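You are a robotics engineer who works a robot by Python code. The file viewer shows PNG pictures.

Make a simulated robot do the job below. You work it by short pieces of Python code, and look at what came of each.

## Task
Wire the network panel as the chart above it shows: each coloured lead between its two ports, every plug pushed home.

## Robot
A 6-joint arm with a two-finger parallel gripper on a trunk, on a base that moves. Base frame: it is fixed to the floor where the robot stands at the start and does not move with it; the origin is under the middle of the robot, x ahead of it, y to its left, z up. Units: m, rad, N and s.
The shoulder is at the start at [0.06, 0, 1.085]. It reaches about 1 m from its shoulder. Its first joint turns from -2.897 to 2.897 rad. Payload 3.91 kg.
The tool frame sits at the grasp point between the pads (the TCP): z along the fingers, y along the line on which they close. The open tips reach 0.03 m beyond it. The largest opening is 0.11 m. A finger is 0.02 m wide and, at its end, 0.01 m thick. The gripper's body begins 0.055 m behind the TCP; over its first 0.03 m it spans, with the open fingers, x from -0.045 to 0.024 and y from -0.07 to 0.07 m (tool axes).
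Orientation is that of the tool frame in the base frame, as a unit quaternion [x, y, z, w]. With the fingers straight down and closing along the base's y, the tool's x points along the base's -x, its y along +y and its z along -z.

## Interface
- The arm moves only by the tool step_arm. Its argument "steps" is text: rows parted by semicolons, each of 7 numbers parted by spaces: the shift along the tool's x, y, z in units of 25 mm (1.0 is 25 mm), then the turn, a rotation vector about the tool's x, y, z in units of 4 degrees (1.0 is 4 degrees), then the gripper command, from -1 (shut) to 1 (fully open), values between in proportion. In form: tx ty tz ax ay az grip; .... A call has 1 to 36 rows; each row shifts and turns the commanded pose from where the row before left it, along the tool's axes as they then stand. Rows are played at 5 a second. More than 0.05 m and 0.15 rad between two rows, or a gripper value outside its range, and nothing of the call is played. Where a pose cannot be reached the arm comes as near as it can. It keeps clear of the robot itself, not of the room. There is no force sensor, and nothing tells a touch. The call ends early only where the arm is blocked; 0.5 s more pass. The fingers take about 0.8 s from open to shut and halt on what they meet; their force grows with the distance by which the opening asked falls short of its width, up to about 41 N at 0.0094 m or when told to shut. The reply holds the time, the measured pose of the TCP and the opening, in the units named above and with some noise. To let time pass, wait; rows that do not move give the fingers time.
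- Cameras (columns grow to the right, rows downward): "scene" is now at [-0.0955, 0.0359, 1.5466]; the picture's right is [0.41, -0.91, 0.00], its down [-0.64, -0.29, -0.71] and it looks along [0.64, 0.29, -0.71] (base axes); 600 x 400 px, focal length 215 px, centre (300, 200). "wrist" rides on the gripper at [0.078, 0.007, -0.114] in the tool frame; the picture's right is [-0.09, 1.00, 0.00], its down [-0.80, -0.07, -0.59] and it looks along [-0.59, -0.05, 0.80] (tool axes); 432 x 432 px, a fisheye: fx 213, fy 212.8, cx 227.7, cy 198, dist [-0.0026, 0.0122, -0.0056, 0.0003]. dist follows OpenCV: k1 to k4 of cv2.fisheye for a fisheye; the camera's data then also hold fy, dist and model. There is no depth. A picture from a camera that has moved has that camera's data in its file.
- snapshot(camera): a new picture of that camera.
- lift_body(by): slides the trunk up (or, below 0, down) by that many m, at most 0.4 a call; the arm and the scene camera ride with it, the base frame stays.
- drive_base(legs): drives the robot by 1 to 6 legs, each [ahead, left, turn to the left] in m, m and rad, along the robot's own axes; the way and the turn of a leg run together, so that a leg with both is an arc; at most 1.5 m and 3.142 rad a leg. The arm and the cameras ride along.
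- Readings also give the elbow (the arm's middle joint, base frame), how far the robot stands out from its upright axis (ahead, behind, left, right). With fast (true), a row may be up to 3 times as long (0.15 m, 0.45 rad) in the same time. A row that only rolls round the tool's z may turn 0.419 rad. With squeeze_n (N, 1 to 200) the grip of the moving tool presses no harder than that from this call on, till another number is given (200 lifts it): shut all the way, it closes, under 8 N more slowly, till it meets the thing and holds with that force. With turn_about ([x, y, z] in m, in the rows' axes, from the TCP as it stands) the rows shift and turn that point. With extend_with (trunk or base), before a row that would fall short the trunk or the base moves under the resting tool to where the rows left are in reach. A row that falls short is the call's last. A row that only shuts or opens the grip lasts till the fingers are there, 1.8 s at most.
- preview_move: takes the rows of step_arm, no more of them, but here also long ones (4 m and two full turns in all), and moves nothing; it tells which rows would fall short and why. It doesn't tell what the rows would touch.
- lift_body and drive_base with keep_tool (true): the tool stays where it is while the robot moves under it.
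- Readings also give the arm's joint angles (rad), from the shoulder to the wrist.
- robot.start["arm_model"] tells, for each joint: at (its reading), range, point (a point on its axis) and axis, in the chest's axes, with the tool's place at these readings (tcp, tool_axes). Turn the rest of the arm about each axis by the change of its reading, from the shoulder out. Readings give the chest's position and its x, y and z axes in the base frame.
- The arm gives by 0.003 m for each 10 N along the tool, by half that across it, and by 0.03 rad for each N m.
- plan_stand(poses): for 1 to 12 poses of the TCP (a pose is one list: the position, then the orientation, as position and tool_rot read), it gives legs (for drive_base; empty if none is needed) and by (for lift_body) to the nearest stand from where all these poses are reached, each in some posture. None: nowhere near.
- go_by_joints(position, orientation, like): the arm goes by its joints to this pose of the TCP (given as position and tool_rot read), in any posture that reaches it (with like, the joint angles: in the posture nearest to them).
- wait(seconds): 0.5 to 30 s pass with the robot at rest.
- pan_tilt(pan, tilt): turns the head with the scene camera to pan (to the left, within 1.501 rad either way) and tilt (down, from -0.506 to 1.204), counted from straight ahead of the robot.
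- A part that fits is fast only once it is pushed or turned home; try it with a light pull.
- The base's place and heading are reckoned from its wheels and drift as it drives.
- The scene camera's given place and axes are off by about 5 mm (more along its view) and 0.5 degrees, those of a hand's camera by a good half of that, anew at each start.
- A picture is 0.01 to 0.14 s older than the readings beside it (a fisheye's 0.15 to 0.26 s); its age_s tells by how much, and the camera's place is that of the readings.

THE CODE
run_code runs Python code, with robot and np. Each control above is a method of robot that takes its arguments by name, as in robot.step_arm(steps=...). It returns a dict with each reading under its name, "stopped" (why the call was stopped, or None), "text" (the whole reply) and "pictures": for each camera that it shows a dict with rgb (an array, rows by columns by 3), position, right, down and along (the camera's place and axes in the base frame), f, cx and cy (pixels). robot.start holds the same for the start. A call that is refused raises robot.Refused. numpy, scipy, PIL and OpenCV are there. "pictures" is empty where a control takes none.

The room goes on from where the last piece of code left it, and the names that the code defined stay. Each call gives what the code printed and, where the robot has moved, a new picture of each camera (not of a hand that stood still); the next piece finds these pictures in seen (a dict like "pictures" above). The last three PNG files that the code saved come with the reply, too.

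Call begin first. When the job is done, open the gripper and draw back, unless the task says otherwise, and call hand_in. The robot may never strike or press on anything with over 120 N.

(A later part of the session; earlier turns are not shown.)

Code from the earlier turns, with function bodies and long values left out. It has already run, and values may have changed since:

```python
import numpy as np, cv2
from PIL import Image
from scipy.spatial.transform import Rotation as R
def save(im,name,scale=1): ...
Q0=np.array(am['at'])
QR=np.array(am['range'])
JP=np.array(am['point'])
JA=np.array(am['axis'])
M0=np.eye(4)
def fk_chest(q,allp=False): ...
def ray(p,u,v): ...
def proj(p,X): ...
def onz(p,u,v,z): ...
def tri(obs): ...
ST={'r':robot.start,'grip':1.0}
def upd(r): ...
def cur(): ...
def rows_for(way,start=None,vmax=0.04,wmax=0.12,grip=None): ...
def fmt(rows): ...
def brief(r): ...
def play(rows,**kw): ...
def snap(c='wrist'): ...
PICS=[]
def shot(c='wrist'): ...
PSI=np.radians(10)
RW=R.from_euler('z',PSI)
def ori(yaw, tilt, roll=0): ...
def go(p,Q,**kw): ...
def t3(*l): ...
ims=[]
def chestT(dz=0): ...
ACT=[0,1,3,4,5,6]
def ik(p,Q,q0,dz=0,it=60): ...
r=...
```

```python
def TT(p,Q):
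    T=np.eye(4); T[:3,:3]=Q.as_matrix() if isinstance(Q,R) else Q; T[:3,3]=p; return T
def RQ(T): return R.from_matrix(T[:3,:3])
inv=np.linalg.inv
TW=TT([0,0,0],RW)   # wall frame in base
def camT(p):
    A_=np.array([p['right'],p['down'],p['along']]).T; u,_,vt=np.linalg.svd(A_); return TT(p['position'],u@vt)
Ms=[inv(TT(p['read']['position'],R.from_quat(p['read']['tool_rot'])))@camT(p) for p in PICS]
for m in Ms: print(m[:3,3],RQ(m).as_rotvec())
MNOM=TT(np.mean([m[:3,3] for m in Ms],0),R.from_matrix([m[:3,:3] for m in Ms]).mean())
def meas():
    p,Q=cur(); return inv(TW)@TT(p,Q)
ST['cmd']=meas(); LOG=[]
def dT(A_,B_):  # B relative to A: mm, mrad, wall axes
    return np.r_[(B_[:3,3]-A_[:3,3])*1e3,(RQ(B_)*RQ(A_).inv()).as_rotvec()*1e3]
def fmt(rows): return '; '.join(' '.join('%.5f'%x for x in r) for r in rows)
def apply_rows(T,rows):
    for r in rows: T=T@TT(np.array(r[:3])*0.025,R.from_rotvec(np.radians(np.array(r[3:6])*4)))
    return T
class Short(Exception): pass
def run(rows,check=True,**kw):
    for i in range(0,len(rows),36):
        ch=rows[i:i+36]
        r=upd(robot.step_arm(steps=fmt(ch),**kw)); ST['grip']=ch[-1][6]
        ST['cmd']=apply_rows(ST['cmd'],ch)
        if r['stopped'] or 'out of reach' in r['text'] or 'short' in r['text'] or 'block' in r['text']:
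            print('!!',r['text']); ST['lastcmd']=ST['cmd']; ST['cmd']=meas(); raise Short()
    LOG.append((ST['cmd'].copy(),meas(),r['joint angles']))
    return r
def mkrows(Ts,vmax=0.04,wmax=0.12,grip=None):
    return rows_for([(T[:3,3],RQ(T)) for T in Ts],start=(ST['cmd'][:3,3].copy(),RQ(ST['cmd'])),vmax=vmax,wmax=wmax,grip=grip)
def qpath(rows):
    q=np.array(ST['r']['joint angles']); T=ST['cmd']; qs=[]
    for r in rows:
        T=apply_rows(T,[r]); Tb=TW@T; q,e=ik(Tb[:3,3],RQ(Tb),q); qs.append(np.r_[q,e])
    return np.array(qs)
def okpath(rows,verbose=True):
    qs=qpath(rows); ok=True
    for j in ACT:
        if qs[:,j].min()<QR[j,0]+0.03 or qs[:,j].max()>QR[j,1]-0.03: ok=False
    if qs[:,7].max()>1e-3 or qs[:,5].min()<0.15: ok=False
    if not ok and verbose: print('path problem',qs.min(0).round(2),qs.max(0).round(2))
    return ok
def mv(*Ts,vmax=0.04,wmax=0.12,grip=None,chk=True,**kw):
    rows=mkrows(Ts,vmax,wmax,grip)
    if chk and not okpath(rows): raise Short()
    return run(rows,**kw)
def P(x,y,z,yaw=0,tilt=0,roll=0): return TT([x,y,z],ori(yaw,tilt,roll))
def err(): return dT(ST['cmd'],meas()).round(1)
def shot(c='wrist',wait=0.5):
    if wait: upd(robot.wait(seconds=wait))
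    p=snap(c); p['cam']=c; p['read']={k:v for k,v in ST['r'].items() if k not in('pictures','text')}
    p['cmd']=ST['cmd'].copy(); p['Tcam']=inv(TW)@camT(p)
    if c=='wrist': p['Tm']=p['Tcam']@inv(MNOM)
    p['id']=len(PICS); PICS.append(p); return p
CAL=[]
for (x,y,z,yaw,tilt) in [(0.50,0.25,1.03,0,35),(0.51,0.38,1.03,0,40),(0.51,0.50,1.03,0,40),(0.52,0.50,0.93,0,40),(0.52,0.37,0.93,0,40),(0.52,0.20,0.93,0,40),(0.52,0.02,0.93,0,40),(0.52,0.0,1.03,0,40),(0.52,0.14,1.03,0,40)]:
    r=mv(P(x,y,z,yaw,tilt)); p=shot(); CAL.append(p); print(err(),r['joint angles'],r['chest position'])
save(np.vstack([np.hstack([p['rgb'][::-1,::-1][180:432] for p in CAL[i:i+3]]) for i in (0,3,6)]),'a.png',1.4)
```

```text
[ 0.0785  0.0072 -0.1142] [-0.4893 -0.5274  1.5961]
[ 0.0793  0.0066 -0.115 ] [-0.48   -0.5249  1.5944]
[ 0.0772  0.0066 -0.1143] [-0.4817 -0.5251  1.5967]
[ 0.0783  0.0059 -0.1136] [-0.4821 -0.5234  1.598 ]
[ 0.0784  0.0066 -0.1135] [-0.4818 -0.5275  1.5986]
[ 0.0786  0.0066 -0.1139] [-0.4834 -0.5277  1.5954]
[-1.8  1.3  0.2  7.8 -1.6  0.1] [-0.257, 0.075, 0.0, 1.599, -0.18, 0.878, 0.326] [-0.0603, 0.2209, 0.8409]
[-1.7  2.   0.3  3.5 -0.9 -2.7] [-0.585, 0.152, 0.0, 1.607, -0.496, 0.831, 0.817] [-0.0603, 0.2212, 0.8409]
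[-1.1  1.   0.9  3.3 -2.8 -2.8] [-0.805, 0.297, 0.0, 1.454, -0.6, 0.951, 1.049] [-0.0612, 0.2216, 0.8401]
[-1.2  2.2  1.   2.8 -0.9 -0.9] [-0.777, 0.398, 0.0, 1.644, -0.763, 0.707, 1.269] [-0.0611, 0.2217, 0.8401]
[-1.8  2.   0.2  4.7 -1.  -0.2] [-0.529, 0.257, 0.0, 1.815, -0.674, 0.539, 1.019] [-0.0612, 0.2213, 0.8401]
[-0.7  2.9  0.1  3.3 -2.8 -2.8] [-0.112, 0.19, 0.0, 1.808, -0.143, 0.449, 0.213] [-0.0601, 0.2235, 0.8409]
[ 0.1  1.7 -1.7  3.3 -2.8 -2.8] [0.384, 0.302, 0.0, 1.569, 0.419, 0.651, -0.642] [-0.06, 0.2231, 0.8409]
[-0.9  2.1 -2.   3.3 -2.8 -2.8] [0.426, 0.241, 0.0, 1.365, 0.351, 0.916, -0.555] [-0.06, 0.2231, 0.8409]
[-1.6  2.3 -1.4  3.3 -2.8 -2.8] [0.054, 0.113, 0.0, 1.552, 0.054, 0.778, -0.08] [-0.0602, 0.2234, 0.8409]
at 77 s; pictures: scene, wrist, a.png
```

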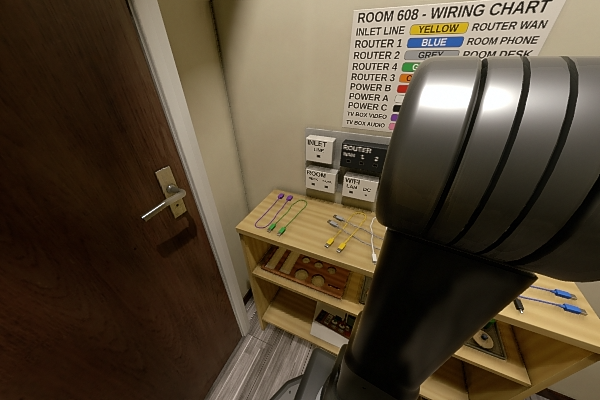

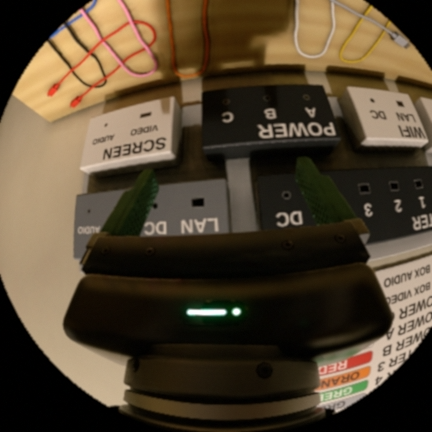

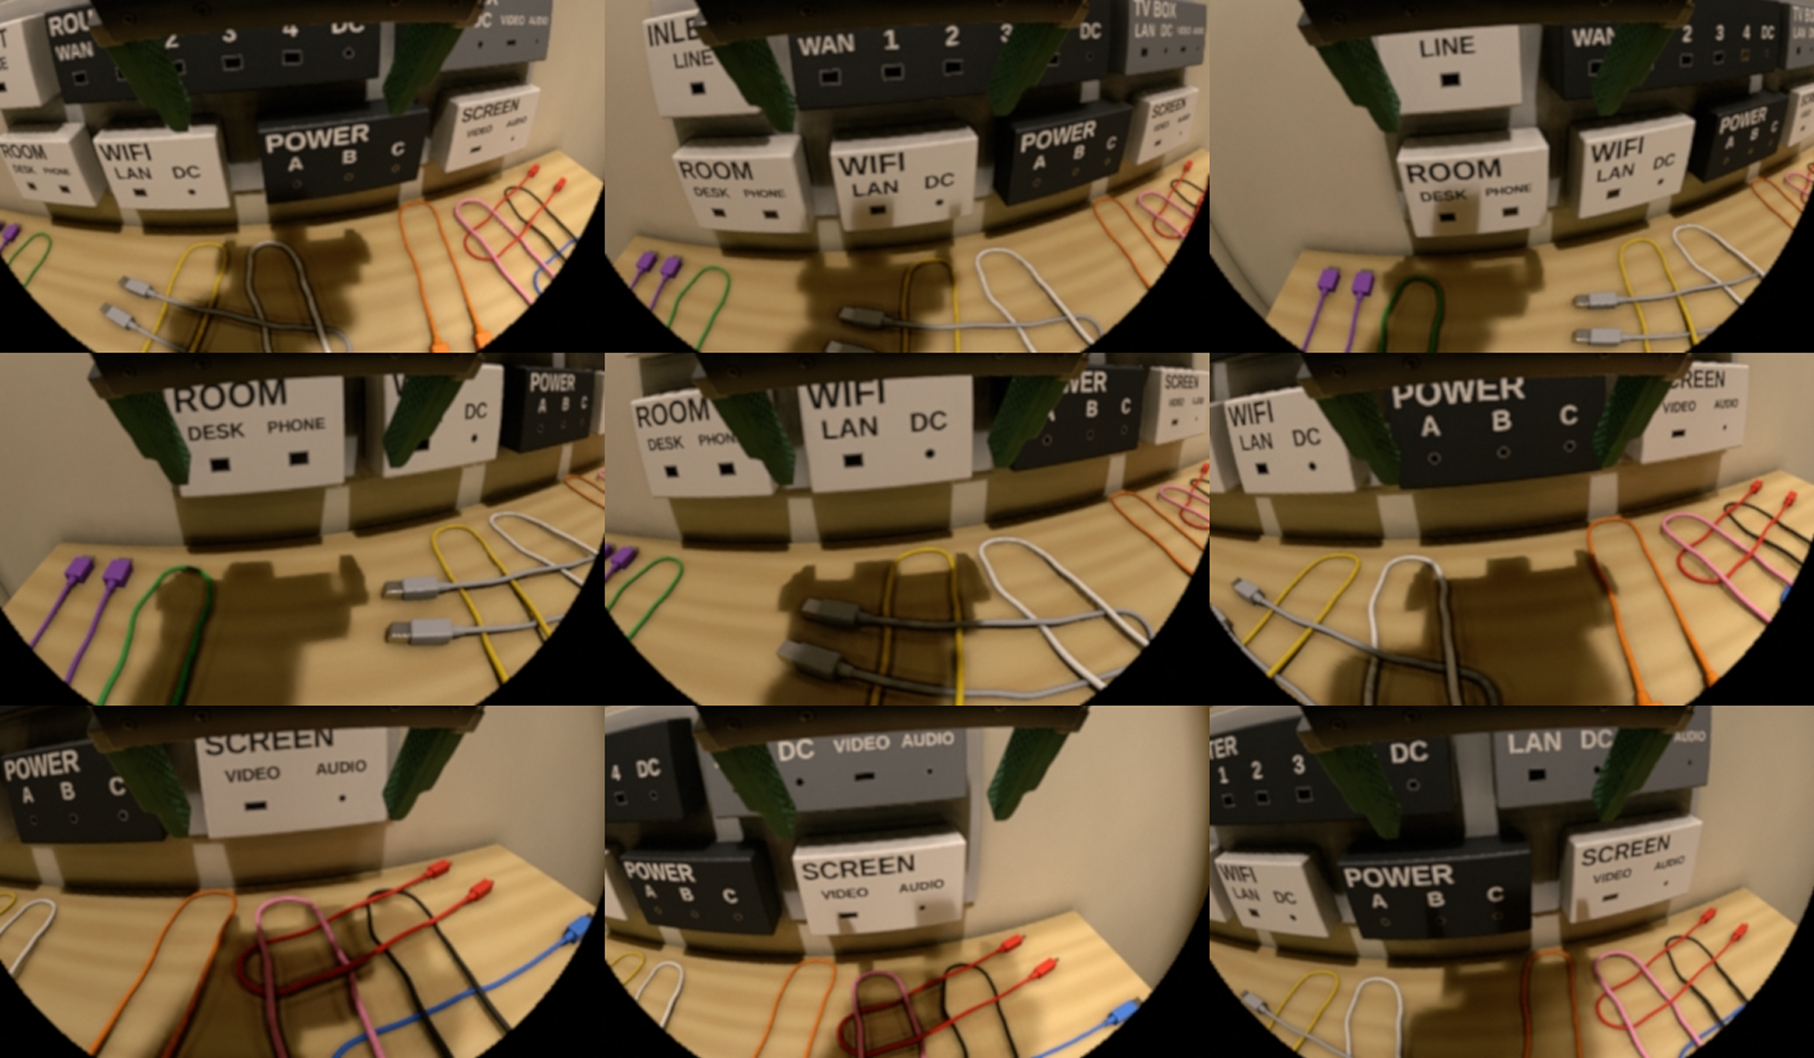

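```python
def camd(p,T):  # camera dict with pose T (wall frame)
    d={k:p[k] for k in p if k in('f','fy','cx','cy','dist','model','rgb')}
    d.update(position=T[:3,3],right=T[:3,0],down=T[:3,1],along=T[:3,2]); return d
def ob(u,v):
    col=int(u//604.8); row=int(v//352.8); p=CAL[row*3+col]
    return camd(p,p['Tcam']),431-((u-604.8*col+.5)/1.4-.5),431-((v-352.8*row+.5)/1.4-.5+180)
G0={'room_desk':[(719,212),(1447,217),(220,464),(671,471)],'room_phone':[(771,214),(1510,211),(298,458),(726,469)],
'wifi_lan':[(140,192),(878,210),(853,460),(1261,468)],'wifi_dc':[(192,191),(939,202),(929,453),(1312,466)],
'pow_a':[(297,184),(1434,458),(1385,921)],'pow_b':[(349,177),(1503,452),(1441,920)],'pow_c':[(396,168),(1569,446),(123,815)],
'scr_video':[(1678,433),(255,805),(848,915),(1610,897)],'scr_audio':[(1724,427),(342,798),(922,907),(1665,883)],
'inlet':[(698,88),(1450,79)],'r_wan':[(80,77),(829,77),(1596,68)],'r1':[(893,72),(1228,800)],'r2':[(953,67),(1686,60),(1262,798)],'r3':[(232,62),(1303,794)],'r4':[(292,57),(620,798)],'r_dc':[(348,53),(1413,785),(653,795)],
'tv_lan':[(1536,775),(1141,52)],'tv_dc':[(799,782),(480,44)],'tv_video':[(864,776),(511,42)],'tv_audio':[(930,771),(1689,762)]}
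for k,l in G0.items(): print(k,*tri([ob(*a) for a in l]))
```

```text
room_desk [0.5755 0.5437 0.9006] [array([ 0.7, -0.2]), array([-0.4,  0.2]), array([ 0.2, -0.4]), array([-0.6,  0.2])]
room_phone [0.5777 0.4901 0.9001] [array([ 0.8, -0.2]), array([-0. , -0.1]), array([-0.1, -0.3]), array([-0.9,  0.4])]
wifi_lan [0.5802 0.3939 0.9005] [array([ 0.3, -0.9]), array([0.7, 0.1]), array([-0.6,  0.6]), array([-0.6,  0.3])]
wifi_dc [0.5828 0.3402 0.9001] [array([ 0.1, -1. ]), array([0.7, 0. ]), array([-0.4,  0.5]), array([-0.6,  0.6])]
pow_a [0.5865 0.2417 0.8992] [array([ 0. , -0.5]), array([-0.7, -0.2]), array([0.5, 0.7])]
pow_b [0.588  0.1917 0.899 ] [array([-0.1, -0.4]), array([-1.1, -0.6]), array([0.9, 0.9])]
pow_c [0.5886 0.1433 0.9004] [array([ 0.2, -0.3]), array([-0.1,  0.6]), array([-0.2, -0.2])]
scr_video [0.5888 0.0406 0.9015] [array([-0.6,  0.3]), array([ 0.6, -0.4]), array([-0.8, -0.4]), array([0.8, 0.5])]
scr_audio [ 0.5916 -0.0232  0.9009] [array([-0.3, -0. ]), array([0.5, 0.1]), array([-0.6, -0.7]), array([0.5, 0.5])]
inlet [0.5789 0.5277 1.0199] [array([0. , 0.1]), array([-0. , -0.1])]
r_wan [0.5814 0.4192 1.0202] [array([-0. , -0.6]), array([-0.1,  0.1]), array([0.1, 0.6])]
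r1 [0.5809 0.3734 1.0197] [array([-0.1, -0.7]), array([0. , 0.6])]
r2 [0.5823 0.3291 1.0197] [array([ 0. , -0.8]), array([-0.1, -0.5]), array([0.1, 1.3])]
r3 [0.5845 0.2858 1.0197] [array([-0. , -1.2]), array([0. , 1.2])]
r4 [0.5823 0.2409 1.0216] [array([-0. , -0.3]), array([0. , 0.2])]
r_dc [0.5849 0.1964 1.0204] [array([-1. , -0.7]), array([1.8, 1.3]), array([-0.8, -0.5])]
tv_lan [0.5935 0.1067 1.0188] [array([0.1, 1.2]), array([-0.1, -0.8])]
tv_dc [0.5895 0.0633 1.0211] [array([0. , 0.2]), array([-0. , -0.1])]
tv_video [0.5914 0.0164 1.0213] [array([0. , 0.1]), array([-0. , -0.1])]
tv_audio [ 0.5892 -0.0305  1.021 ] [array([-0. , -0.7]), array([0. , 0.6])]
at 77 s; pictures: none, as the robot has not moved
```

```python
for a in [(0.50,0.08,1.06,0,45,0),(0.49,0.05,1.05,25,35,0),(0.49,0.10,1.05,-25,35,0),(0.49,0.15,0.98,0,35,25),(0.49,0.15,0.98,0,35,-25),(0.50,0.2,0.97,0,15,0),(0.49,0.30,1.07,0,48,0),(0.49,0.33,1.04,25,35,0),(0.49,0.35,1.04,-25,35,0),(0.49,0.42,0.98,0,35,25),(0.49,0.42,0.98,0,35,-25),(0.50,0.45,0.97,0,15,0),(0.50,0.48,1.06,0,48,0),(0.48,0.48,0.95,25,45,0),(0.43,0.45,1.05,-10,35,0),(0.43,0.1,1.05,0,35,0)]:
    try:
        r=mv(P(*a)); p=shot(); CAL.append(p); print(a,err(),r['joint angles'])
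    except Short: print('skip',a)
```

```text
(0.5, 0.08, 1.06, 0, 45, 0) [-0.2  2.8  0.2  3.5  0.6  0.2] [0.251, 0.079, 0.0, 1.499, 0.257, 0.813, -0.361]
(0.49, 0.05, 1.05, 25, 35, 0) [-0.5  0.5 -0.8  7.8  0.9 -1.5] [0.442, 0.216, 0.0, 1.285, 0.49, 1.262, -0.942]
(0.49, 0.1, 1.05, -25, 35, 0) [-1.5  0.8  0.7  1.3 -0.5 -2.9] [0.038, 0.093, 0.0, 1.545, -0.272, 0.949, 0.492]
(0.49, 0.15, 0.98, 0, 35, 25) [-1.3  1.9 -0.1  3.2 -5.8 -0.7] [0.269, 0.154, 0.0, 1.567, 0.641, 0.969, -0.384]
(0.49, 0.15, 0.98, 0, 35, -25) [-0.2  0.9 -0.8  7.8 -1.9 -3.7] [-0.136, 0.11, 0.0, 1.841, -0.698, 0.702, 0.429]
(0.5, 0.2, 0.97, 0, 15, 0) [-1.6  1.7 -0.7  5.3 -0.3 -0.2] [-0.094, 0.241, 0.0, 1.48, -0.017, 1.159, 0.094]
(0.49, 0.3, 1.07, 0, 48, 0) [-1.1  1.1  0.8  8.   1.4  0. ] [-0.433, -0.012, 0.0, 1.702, -0.482, 0.721, 0.677]
(0.49, 0.33, 1.04, 25, 35, 0) [-0.   0.2  0.5  7.  -1.8  2.5] [-0.339, 0.075, 0.0, 1.524, 0.082, 0.934, -0.136]
(0.49, 0.35, 1.04, -25, 35, 0) [-0.4  1.4  0.7  1.6  0.   3.7] [-0.611, 0.175, 0.0, 1.532, -0.567, 1.159, 1.203]
(0.49, 0.42, 0.98, 0, 35, 25) [-1.5  0.4  1.2  7.7 -0.9  1.7] [-0.536, 0.143, 0.0, 1.684, 0.024, 0.576, 0.654]
(0.49, 0.42, 0.98, 0, 35, -25) [-1.   1.6  0.4  2.6  0.4 -1.4] [-0.784, 0.318, 0.0, 1.618, -0.794, 1.138, 0.962]
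(0.5, 0.45, 0.97, 0, 15, 0) [ 0.6  2.4  1.5  7.3 -0.5  0.1] [-0.642, 0.367, 0.0, 1.346, -0.157, 1.215, 0.677]
(0.5, 0.48, 1.06, 0, 48, 0) [-1.5  1.7  2.   2.7  4.5 -2.5] [-0.81, 0.215, 0.0, 1.545, -0.759, 0.888, 1.152]
(0.48, 0.48, 0.95, 25, 45, 0) [-2.6  1.   0.4  5.4 -3.2 -2.2] [-0.714, 0.216, 0.0, 1.819, -0.532, 0.382, 0.698]
(0.43, 0.45, 1.05, -10, 35, 0) [-1.   1.3  1.4  7.5  2.2  4.3] [-0.876, 0.126, 0.0, 1.552, -0.56, 1.182, 1.187]
(0.43, 0.1, 1.05, 0, 35, 0) [-0.4  1.4  0.4  5.9 -1.4 -0.5] [0.218, -0.04, 0.0, 1.583, 0.159, 1.004, -0.269]
at 113 s; pictures: scene, wrist
```

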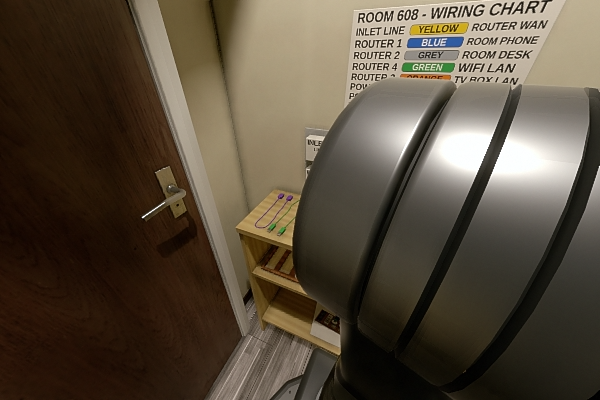

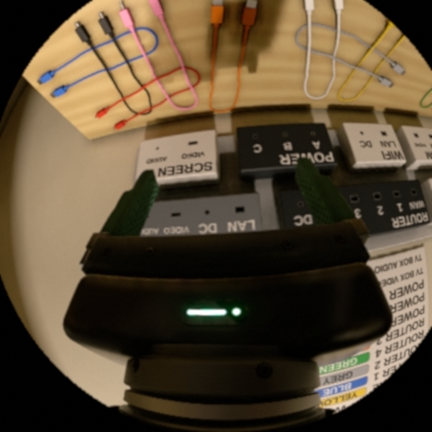

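```python
PORT={k:tri([ob(*a) for a in l])[0] for k,l in G0.items()}
for k in PORT: PORT[k][0]=0.583-0.022*(PORT[k][1]-0.3)
KIND={k:('dc' if k in('wifi_dc','pow_a','pow_b','pow_c','r_dc','tv_dc') else 'hdmi' if 'video' in k else 'jack' if 'audio' in k else 'rj') for k in PORT}
MASK=np.zeros((432,432),np.uint8)
for poly in ([(146,167),(161,170),(161,195),(142,238),(96,240),(118,200)],[(294,155),(311,155),(337,181),(360,222),(314,228),(294,180)],[(85,232),(366,218),(400,330),(340,431),(110,431),(55,330)]):
    cv2.fillPoly(MASK,[np.array(poly,np.int32)],1)
yy,xx=np.mgrid[:432,:432]; MASK[np.hypot(xx-227.7,yy-198)>222]=1
def rect(c,O,eu,ev,w,h,res,interp=cv2.INTER_CUBIC,mask=False):
    us=(np.arange(int(round(w/res))+1)*res-w/2); vs=(np.arange(int(round(h/res))+1)*res-h/2)
    X=np.asarray(O)+us[None,:,None]*np.asarray(eu)+vs[:,None,None]*np.asarray(ev)
    uv=proj(c,X).astype(np.float32)
    im=cv2.remap(c['rgb'],uv[...,0],uv[...,1],interp)
    if mask: return im,cv2.remap(MASK,uv[...,0],uv[...,1],cv2.INTER_NEAREST,borderValue=1)
    return im
EU=np.array([0.022,-1,0]); EU/=np.linalg.norm(EU); EV=np.array([0,0,-1.])
tiles=[]
for k,X in PORT.items():
    c=sorted([(np.linalg.norm(p['Tcam'][:3,3]-X)/abs((X-p['Tcam'][:3,3])[0])*np.linalg.norm(p['Tcam'][:3,3]-X),i) for i,p in enumerate(CAL)])
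    row=[]
    for _,i in c:
        im,m=rect(camd(CAL[i],CAL[i]['Tcam']),X,EU,EV,0.026,0.02,0.0002,mask=True)
        if m.mean()<0.02: row.append(np.clip(im*(200/np.percentile(im,99.5)),0,255).astype(np.uint8))
        if len(row)==5: break
    while len(row)<5: row.append(np.zeros_like(im))
    t=np.hstack(row); cv2.putText(t,k,(2,12),0,0.45,(0,255,0),1); tiles.append(t)
save(np.hstack([np.vstack(tiles[:10]),np.vstack(tiles[10:])]),'a.png')
```

```text
at 113 s; pictures: a.png
```

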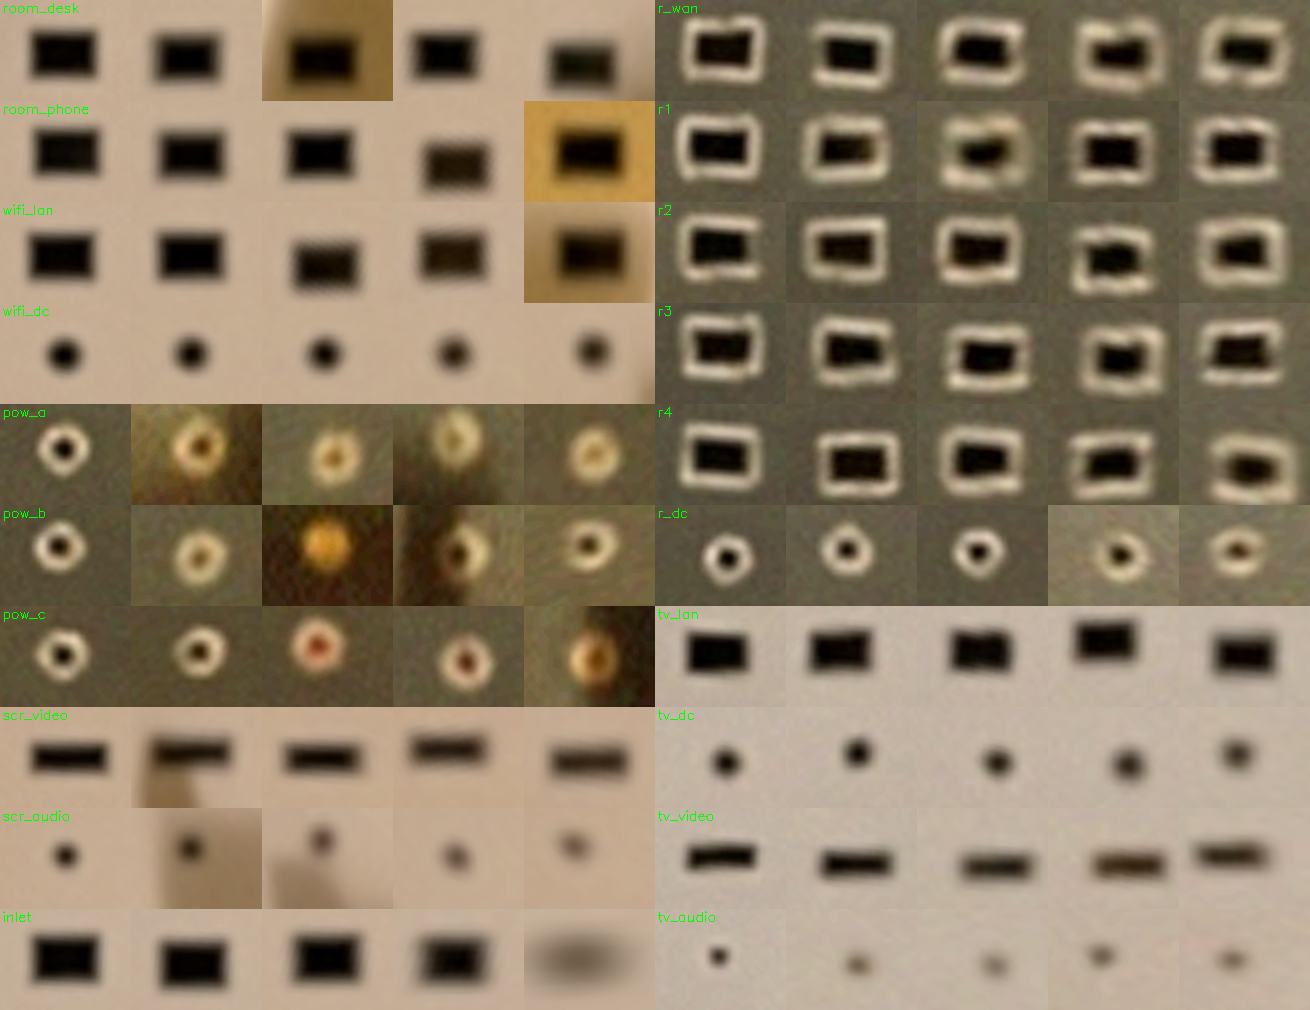

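```python
from scipy.optimize import least_squares
from scipy.ndimage import gaussian_filter
RES=0.0002
DARK={'r_wan','r1','r2','r3','r4','r_dc','pow_a','pow_b','pow_c'}
def template(k,blur):
    y,x=np.mgrid[-40:41,-50:51]*RES*1e3; kd=KIND[k]
    if kd=='rj': h=np.maximum(abs(x)-6.4,abs(y)-4.7)
    elif kd=='hdmi': h=np.maximum(abs(x)-7.5,abs(y)-2.7)
    elif kd=='dc': h=np.hypot(x,y)-3.2
    else: h=np.hypot(x,y)-2.2
    t=np.where(h<0,0.,1.)
    if k in DARK: t=np.where(h<0,0.,np.where(h<1.3,1,0.3))
    t=gaussian_filter(t,blur/RES).astype(np.float32)
    return t if kd in('rj','hdmi') else t[8:-8,18:-18]
def findport(c,k,X=None,search=0.005,usemask=True):
    X=PORT[k] if X is None else X
    d=np.linalg.norm(c['position']-X); t=template(k,d/213*0.95)
    w=(t.shape[1]-1)*RES+2*search; h=(t.shape[0]-1)*RES+2*search
    im,m=rect(c,X,EU,EV,w,h,RES,mask=True)
    if usemask and m.mean()>0.01: return None
    g=im.astype(np.float32).mean(2); s=cv2.matchTemplate(g,t,cv2.TM_CCOEFF_NORMED)
    j,i=np.unravel_index(s.argmax(),s.shape)
    if not(0<j<s.shape[0]-1 and 0<i<s.shape[1]-1): return None
    dj=(s[j-1,i]-s[j+1,i])/(2*(s[j-1,i]-2*s[j,i]+s[j+1,i])); di=(s[j,i-1]-s[j,i+1])/(2*(s[j,i-1]-2*s[j,i]+s[j,i+1]))
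    Y=X+EU*((i+di)-(s.shape[1]-1)/2)*RES+EV*((j+dj)-(s.shape[0]-1)/2)*RES
    return Y,float(s.max())
OBS=[]
for i,p in enumerate(CAL):
    c=camd(p,p['Tcam'])
    for k,X in PORT.items():
        d=X-c['position']; n=np.linalg.norm(d)
        if d[0]/n<0.55 or n>0.34: continue
        f=findport(c,k)
        if f and f[1]>(0.8 if k in DARK else 0.9): OBS.append((i,k,proj(c,f[0])))
print(len(OBS),{k:sum(o[1]==k for o in OBS) for k in PORT})
KS=list(PORT)
def V2T(v): return TT(v[:3]*1e-3,R.from_rotvec(v[3:6]*1e-3))
def ba(src,sp,sr):
    n=len(CAL); oi=np.array([o[0] for o in OBS]); ok=np.array([KS.index(o[1]) for o in OBS]); ouv=np.array([o[2] for o in OBS])
    def unpack(x):
        M=MNOM@V2T(x[:6]); pl=x[6:9]; yz=x[9:49].reshape(20,2)
        X=np.c_[0.583+pl[0]*1e-3+(yz[:,0]*1e-3-0.3)*pl[1]*1e-3+(yz[:,1]*1e-3-0.96)*pl[2]*1e-3,yz*1e-3]
        return M,X,x[49:].reshape(n,6)
    def res(x):
        M,X,D=unpack(x); out=[]
        for i,p in enumerate(CAL):
            s=oi==i
            out.append(((proj(camd(p,p[src]@V2T(D[i])@M),X[ok[s]])-ouv[s])/0.15).ravel())
        return np.concatenate(out+[(D/np.r_[[sp]*3,[sr]*3]).ravel(),x[:6]/[3,3,3,6,6,6]])
    x0=np.r_[np.zeros(6),0,-22,0,np.array([PORT[k][1:] for k in KS]).ravel()*1e3,np.zeros(6*n)]
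    s=least_squares(res,x0,loss='soft_l1',max_nfev=15); M,X,D=unpack(s.x)
    rr=res(s.x)[:2*len(OBS)]*0.15
    cov=np.linalg.inv(s.jac.T@s.jac)
    print(src,'cost',s.cost,'px rms',rr.std().round(3),'mount',s.x[:6].round(2),'+-',np.sqrt(np.diag(cov))[:6].round(2),'plane',s.x[6:9].round(2),'D std',D.std(0).round(2))
    return M,X,D
o1=ba('cmd',0.5,2); o2=ba('Tm',0.5,2)
```

```text
116 {'room_desk': 7, 'room_phone': 8, 'wifi_lan': 15, 'wifi_dc': 15, 'pow_a': 1, 'pow_b': 1, 'pow_c': 0, 'scr_video': 8, 'scr_audio': 6, 'inlet': 4, 'r_wan': 6, 'r1': 4, 'r2': 6, 'r3': 5, 'r4': 5, 'r_dc': 4, 'tv_lan': 6, 'tv_dc': 5, 'tv_video': 4, 'tv_audio': 6}
Traceback (most recent call last):
  File "code17", line 57, in <module>
    o1=ba('cmd',0.5,2); o2=ba('Tm',0.5,2)
  File "code17", line 54, in ba
    cov=np.linalg.inv(s.jac.T@s.jac)
numpy.linalg.LinAlgError: Singular matrix
at 113 s; pictures: none, as the robot has not moved
```

```python
def template(k,blur):
    y,x=np.mgrid[-40:41,-50:51]*RES*1e3; kd=KIND[k]
    if kd=='rj': h=np.maximum(abs(x)-6.4,abs(y)-4.7)
    elif kd=='hdmi': h=np.maximum(abs(x)-7.5,abs(y)-2.7)
    elif kd=='dc': h=np.hypot(x,y)-(2.9 if k in DARK else 3.2)
    else: h=np.hypot(x,y)-2.2
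    t=np.where(h<0,0.,1.)
    if k in DARK: t=np.where(h<0,0.,np.where(h<1.3,1,0.1 if 'pow' in k else 0.22))
    t=gaussian_filter(t,blur/RES).astype(np.float32)
    return t if kd in('rj','hdmi') else t[4:-4,14:-14]
OBS=[]
for i,p in enumerate(CAL):
    c=camd(p,p['Tcam'])
    for k,X in PORT.items():
        d=X-c['position']; n=np.linalg.norm(d)
        if d[0]/n<0.55 or n>0.34: continue
        f=findport(c,k,search=0.004)
        if f and f[1]>(0.8 if k in DARK else 0.9): OBS.append((i,k,proj(c,f[0])))
print(len(OBS),{k:sum(o[1]==k for o in OBS) for k in PORT})
o1=ba('cmd',0.5,2); o2=ba('Tm',0.5,2)
```

```text
162 {'room_desk': 6, 'room_phone': 7, 'wifi_lan': 14, 'wifi_dc': 15, 'pow_a': 13, 'pow_b': 12, 'pow_c': 11, 'scr_video': 8, 'scr_audio': 5, 'inlet': 4, 'r_wan': 7, 'r1': 6, 'r2': 9, 'r3': 8, 'r4': 8, 'r_dc': 7, 'tv_lan': 6, 'tv_dc': 5, 'tv_video': 5, 'tv_audio': 6}
cmd cost 84.00193335622988 px rms 0.094 mount [ 2.33  0.09 -0.78 -0.92 -2.44  1.62] +- [0.65 0.97 0.61 1.7  1.19 0.98] plane [  0.61 -26.61  -0.24] D std [0.49 0.78 0.38 0.73 0.31 1.07]
Tm cost 62.51539476253827 px rms 0.07 mount [ 2.8  -3.48 -0.7  -1.67  0.65 -0.04] +- [0.6  0.71 0.6  1.68 1.09 0.93] plane [ -1.21 -28.81  -0.37] D std [0.57 0.58 0.44 0.89 0.68 0.93]
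at 113 s; pictures: none, as the robot has not moved
```

```python
def fitG(pairs):
    def res(x):
        G=V2T(x); return np.concatenate([dT(G@a,b)/[.6,.6,.6,2,2,2] for a,b in pairs])
    s=least_squares(res,np.zeros(6)); return V2T(s.x),s.x,(res(s.x).reshape(-1,6)*[.6,.6,.6,2,2,2])
G,x,rr=fitG([(p['cmd'],p['Tm']) for p in CAL]); print(x,rr.std(0))
# fold the wall's remaining heading in, too
dpsi=np.arctan(0.0288); Gz=TT([0,0,0],R.from_euler('z',-dpsi))
PSI=PSI+dpsi; RW=R.from_euler('z',PSI); TW=TT([0,0,0],RW)
ST['cmd']=Gz@G@ST['cmd']
for p in CAL: p['cmd']=Gz@G@p['cmd']; p['Tm']=Gz@p['Tm']; p['Tcam']=Gz@p['Tcam']
def avgT(A_,B_,w=0.5):
    d=inv(A_)@B_; return A_@TT(d[:3,3]*w,R.from_rotvec(RQ(d).as_rotvec()*w))
for p in CAL: p['Ta']=avgT(p['cmd'],p['Tm'],0.6)
for k in PORT: PORT[k]=Gz[:3,:3]@PORT[k]
EU=np.array([0,-1.,0])
o1=ba('cmd',0.6,1.5); o2=ba('Tm',0.5,1); o3=ba('Ta',0.4,1)
MC,X,D=o3
for k,x in zip(KS,X): PORT[k]=x; print(k,x)
print(MC, err())
CU=[]
for y in (0.36,0.24,0.09,-0.02):
    r=mv(P(0.47,y,0.865,0,42)); p=shot(); CU.append(p); print(err(),r['joint angles'],p['Tcam'][:3,3])
save(np.vstack([np.hstack([p['rgb'][::-1,::-1][220:432,60:360] for p in CU[i:i+2]]) for i in (0,2)]),'a.png',3)
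```

```text
[-1.0351  6.377  -0.4531  4.4737 -0.135  -1.0743] [0.6984 0.7691 0.5975 2.0312 1.8788 2.0442]
cmd cost 152.26893241449142 px rms 0.145 mount [-0.74 -0.69 -1.89 -0.35  5.74 -1.23] +- [0.96 1.02 0.76 1.73 1.34 1.13] plane [  5.83 -10.99  -0.16] D std [0.91 0.91 0.77 0.59 0.36 0.83]
Tm cost 157.27390859770622 px rms 0.13 mount [-0.81 -0.95 -2.36 -0.49  5.96 -1.75] +- [0.78 0.94 0.73 1.35 1.16 0.98] plane [  5.   -12.21  -0.06] D std [1.02 1.06 0.63 0.49 0.25 0.4 ]
Ta cost 186.2878988956643 px rms 0.149 mount [-0.83 -0.91 -2.01 -0.54  6.36 -0.87] +- [0.8  0.91 0.61 1.42 1.13 0.89] plane [ 5.9  -8.89  0.1 ] D std [0.84 0.87 0.62 0.66 0.33 0.59]
room_desk [0.5869 0.5269 0.9005]
room_phone [0.5873 0.4734 0.9004]
wifi_lan [0.5882 0.3782 0.9003]
wifi_dc [0.5887 0.3246 0.9002]
pow_a [0.5895 0.2262 0.9   ]
pow_b [0.59   0.1769 0.8999]
pow_c [0.5904 0.1273 0.8997]
scr_video [0.5914 0.0234 0.8996]
scr_audio [ 0.5919 -0.0406  0.8993]
inlet [0.587  0.5103 1.0197]
r_wan [0.588  0.403  1.0198]
r1 [0.5884 0.3589 1.02  ]
r2 [0.5888 0.3144 1.0199]
r3 [0.5892 0.2696 1.0199]
r4 [0.5896 0.225  1.0201]
r_dc [0.59   0.1804 1.0201]
tv_lan [0.5908 0.0923 1.02  ]
tv_dc [0.5912 0.0455 1.0201]
tv_video [ 0.5916 -0.0023  1.02  ]
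tv_audio [ 0.592  -0.0493  1.0201]
[[-0.083  -0.8003 -0.5938  0.0804]
 [ 0.9965 -0.0699 -0.0451  0.0059]
 [-0.0054 -0.5955  0.8034 -0.1151]
 [ 0.      0.      0.      1.    ]] [ 0.7  0.2  0.4  1.4 -1.3  0.6]
[-0.8 -0.   0.8 -0.1  3.   4.7] [-0.518, 0.25, 0.0, 2.129, -1.302, 0.326, 1.658] [0.3362 0.3675 0.8984]
path problem [-0.39  0.19  0.    2.17 -1.39  0.07  1.37  0.  ] [-0.14  0.22  0.    2.2  -1.3   0.24  1.63  0.  ]
Traceback (most recent call last):
  File "code19", line 23, in <module>
    r=mv(P(0.47,y,0.865,0,42)); p=shot(); CU.append(p); print(err(),r['joint angles'],p['Tcam'][:3,3])
  File "code13", line 47, in mv
    if chk and not okpath(rows): raise Short()
                                 ^^^^^^^^^^^^^
Short
at 117 s; pictures: scene, wrist
```

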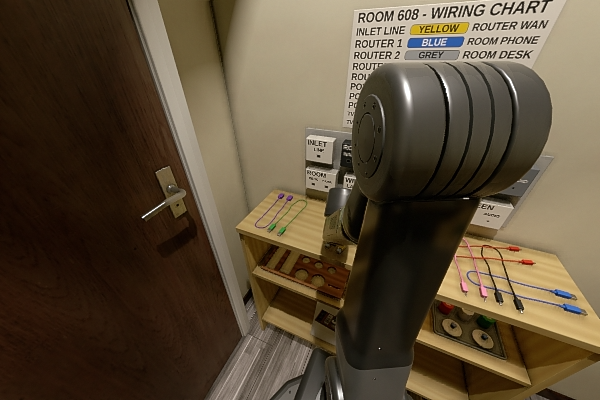

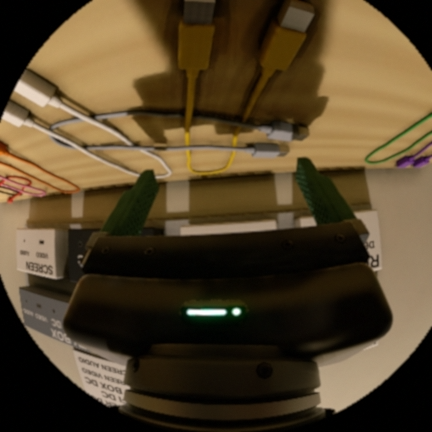

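```python
def ba(src,sp,sr,sl=0):
    n=len(CAL); oi=np.array([o[0] for o in OBS]); ok=np.array([KS.index(o[1]) for o in OBS]); ouv=np.array([o[2] for o in OBS])
    def unpack(x):
        M=MNOM@V2T(x[:6]); pl=x[6:9]; yz=x[9:49].reshape(20,2)
        X=np.c_[0.59+pl[0]*1e-3+(yz[:,0]*1e-3-0.3)*pl[1]*1e-3+(yz[:,1]*1e-3-0.96)*pl[2]*1e-3,yz*1e-3]
        return M,X,x[49:].reshape(n,6)
    def res(x):
        M,X,D=unpack(x); out=[]
        for i,p in enumerate(CAL):
            s=oi==i
            out.append(((proj(camd(p,p[src]@V2T(D[i])@M),X[ok[s]])-ouv[s])/0.12).ravel())
        return np.concatenate(out+[(D/np.r_[[sp]*3,[sr]*3]).ravel(),x[:6]/[2,2,2,4,4,4]])
    x0=np.r_[np.zeros(6),0,0,0,np.array([PORT[k][1:] for k in KS]).ravel()*1e3,np.zeros(6*n)]
    s=least_squares(res,x0,method='lm'); s=least_squares(res,s.x,loss='soft_l1',f_scale=2,max_nfev=20); M,X,D=unpack(s.x)
    rr=res(s.x)[:2*len(OBS)]*0.12
    cov=np.linalg.inv(s.jac.T@s.jac)
    print(src,'cost',round(s.cost,1),'px rms',rr.std().round(3),'mount',s.x[:6].round(2),'+-',np.sqrt(np.diag(cov))[:6].round(2),'plane',s.x[6:9].round(2),'D std',D.std(0).round(2))
    return M,X,D
o1=ba('cmd',0.6,2); o2=ba('Tm',0.5,1.5); o3=ba('Ta',0.4,1.2)
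MC=o3[0]
for k,x_ in zip(KS,o3[1]): PORT[k]=x_; print(k,x_)
print(MC)
p=CU[0]; save(np.clip(p['rgb'][0:200,130:350]*1.5,0,255),'a.png',5)
```

```text
cmd cost 83.8 px rms 0.07 mount [ 3.2  -2.48 -0.39 -1.62 -0.97  0.82] +- [0.55 0.66 0.55 1.54 1.02 0.87] plane [ 1.11  0.95 -0.62] D std [0.37 0.53 0.38 1.27 0.99 1.7 ]
Tm cost 96.3 px rms 0.069 mount [ 2.83 -3.51 -0.72 -1.67  0.6   0.05] +- [0.5  0.58 0.5  1.25 0.87 0.74] plane [ 0.16 -0.   -0.31] D std [0.58 0.6  0.45 0.81 0.56 0.88]
Ta cost 95.6 px rms 0.071 mount [ 3.09 -3.2  -0.6  -1.76 -0.09  0.44] +- [0.4  0.49 0.39 1.08 0.74 0.59] plane [ 0.53  0.34 -0.58] D std [0.38 0.48 0.35 0.62 0.39 0.89]
room_desk [0.5906 0.5306 0.8974]
room_phone [0.5906 0.4767 0.8974]
wifi_lan [0.5906 0.3807 0.8975]
wifi_dc [0.5906 0.3267 0.8976]
pow_a [0.5905 0.2281 0.8977]
pow_b [0.5905 0.1789 0.8978]
pow_c [0.5905 0.1295 0.8978]
scr_video [0.5905 0.0261 0.8979]
scr_audio [ 0.5904 -0.0378  0.8979]
inlet [0.5906 0.5139 1.0175]
r_wan [0.5905 0.4055 1.0176]
r1 [0.5905 0.3608 1.0176]
r2 [0.5905 0.3163 1.0176]
r3 [0.5905 0.2717 1.0175]
r4 [0.5905 0.227  1.0177]
r_dc [0.5905 0.1823 1.0178]
tv_lan [0.5904 0.0946 1.0177]
tv_dc [0.5904 0.0477 1.0178]
tv_video [0.5904 0.0007 1.0178]
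tv_audio [ 0.5904 -0.0461  1.0177]
[[-0.0878 -0.7995 -0.5942  0.081 ]
 [ 0.9961 -0.0711 -0.0516  0.0099]
 [-0.001  -0.5964  0.8027 -0.1126]
 [ 0.      0.      0.      1.    ]]
at 117 s; pictures: a.png
```

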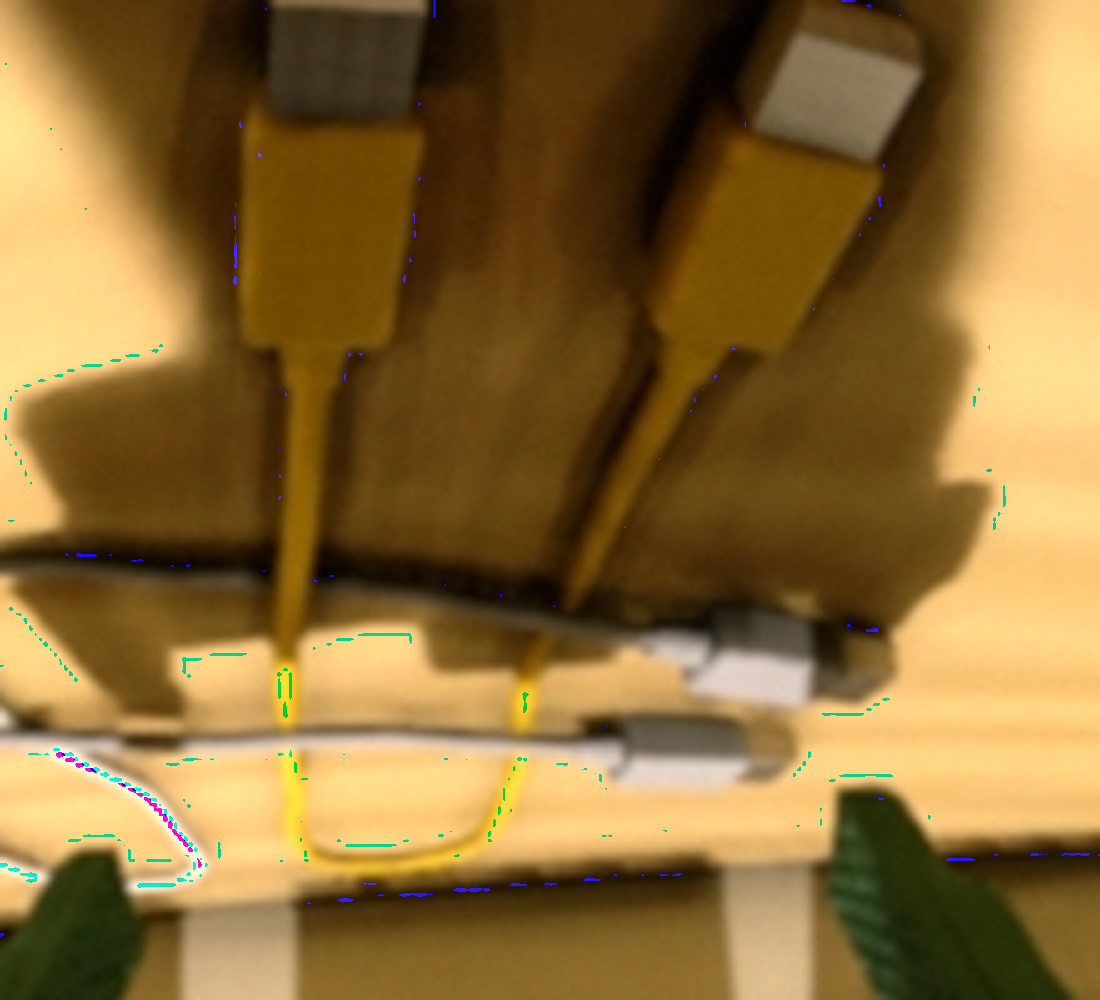

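```python
def save(im,name,scale=1):
    if isinstance(im,dict): im=im['rgb']
    im=np.clip(np.asarray(im),0,255).astype(np.uint8)
    if scale!=1: im=cv2.resize(im,None,fx=scale,fy=scale,interpolation=cv2.INTER_CUBIC)
    Image.fromarray(im).save(name)
def cam(p):
    if p['cam']=='scene': return camd(p,p['Tcam'])
    if 'Tv' in p: return camd(p,p['Tv']@MC)
    if 'Ta' not in p: p['Ta']=avgT(p['cmd'],p['Tm'],0.6) if np.abs(dT(p['cmd'],p['Tm'])[:3]).max()<3 else p['Tm']
    return camd(p,p['Ta']@MC)
def gam(im,g=0.7): return (255*(np.asarray(im)/255.)**g).astype(np.uint8)
ZT=0.803
def topview(p,x,y,w,h,res,z=None,grid=0.05,g=0.75):
    # picture up = +x (wall), picture right = -y
    z=ZT+0.004 if z is None else z
    im=gam(rect(cam(p),[x,y,z],[0,-1,0],[-1,0,0],w,h,res),g).copy()
    if grid:
        for gy in np.arange(np.ceil((y-w/2)/grid),np.floor((y+w/2)/grid)+1)*grid:
            u=int(round((y+w/2-gy)/res)); cv2.putText(im,'%.2f'%gy,(u-14,im.shape[0]-4),0,0.38,(0,0,255),1)
            for gx in np.arange(np.ceil((x-h/2)/grid),np.floor((x+h/2)/grid)+1)*grid:
                v=int(round((x+h/2-gx)/res)); cv2.drawMarker(im,(u,v),(0,0,255),cv2.MARKER_CROSS,5,1)
        for gx in np.arange(np.ceil((x-h/2)/grid),np.floor((x+h/2)/grid)+1)*grid:
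            cv2.putText(im,'%.2f'%gx,(1,int(round((x+h/2-gx)/res))+4),0,0.38,(0,0,255),1)
    return im
mv(P(0.46,0.36,0.92,0,20))
TOP=[]
for y in (0.62,0.52,0.40,0.28,0.12,0.0,-0.14):
    r=mv(P(0.49,y,0.90,0,-3)); TOP.append(shot()); print(err(),r['joint angles'])
save(np.hstack([topview(TOP[i],0.49,y,0.26,0.32,0.0004) for i,y in ((0,0.64),(2,0.40),(3,0.26))]),'a.png')
save(np.hstack([topview(TOP[i],0.49,y,0.26,0.32,0.0004) for i,y in ((4,0.10),(6,-0.14))]),'b.png')
```

```text
[-0.1  0.2 -0.8  3.5  1.5 -1.1] [-0.853, 0.714, 0.0, 0.969, 0.04, 1.492, 0.815]
[-0.2  0.3 -0.3  1.3 -0.2 -1. ] [-0.723, 0.578, 0.0, 1.194, 0.037, 1.407, 0.681]
[-0.4 -0.  -0.5  3.5  1.5 -1.1] [-0.529, 0.461, 0.0, 1.372, 0.028, 1.353, 0.487]
[ 1.2 -2.1 -1.4  3.5  1.5 -1.1] [-0.286, 0.405, 0.0, 1.456, 0.016, 1.332, 0.248]
[ 1.7 -0.9 -2.7  3.5  1.5 -1.1] [0.059, 0.429, 0.0, 1.426, -0.003, 1.337, -0.093]
[ 1.  -0.8 -1.2 -0.6  2.  -3. ] [0.302, 0.518, 0.0, 1.295, -0.012, 1.379, -0.335]
[ 0.8 -0.9 -2.1  1.4  1.8 -3. ] [0.534, 0.684, 0.0, 1.037, -0.026, 1.466, -0.564]
at 132 s; pictures: scene, wrist, a.png, b.png
```

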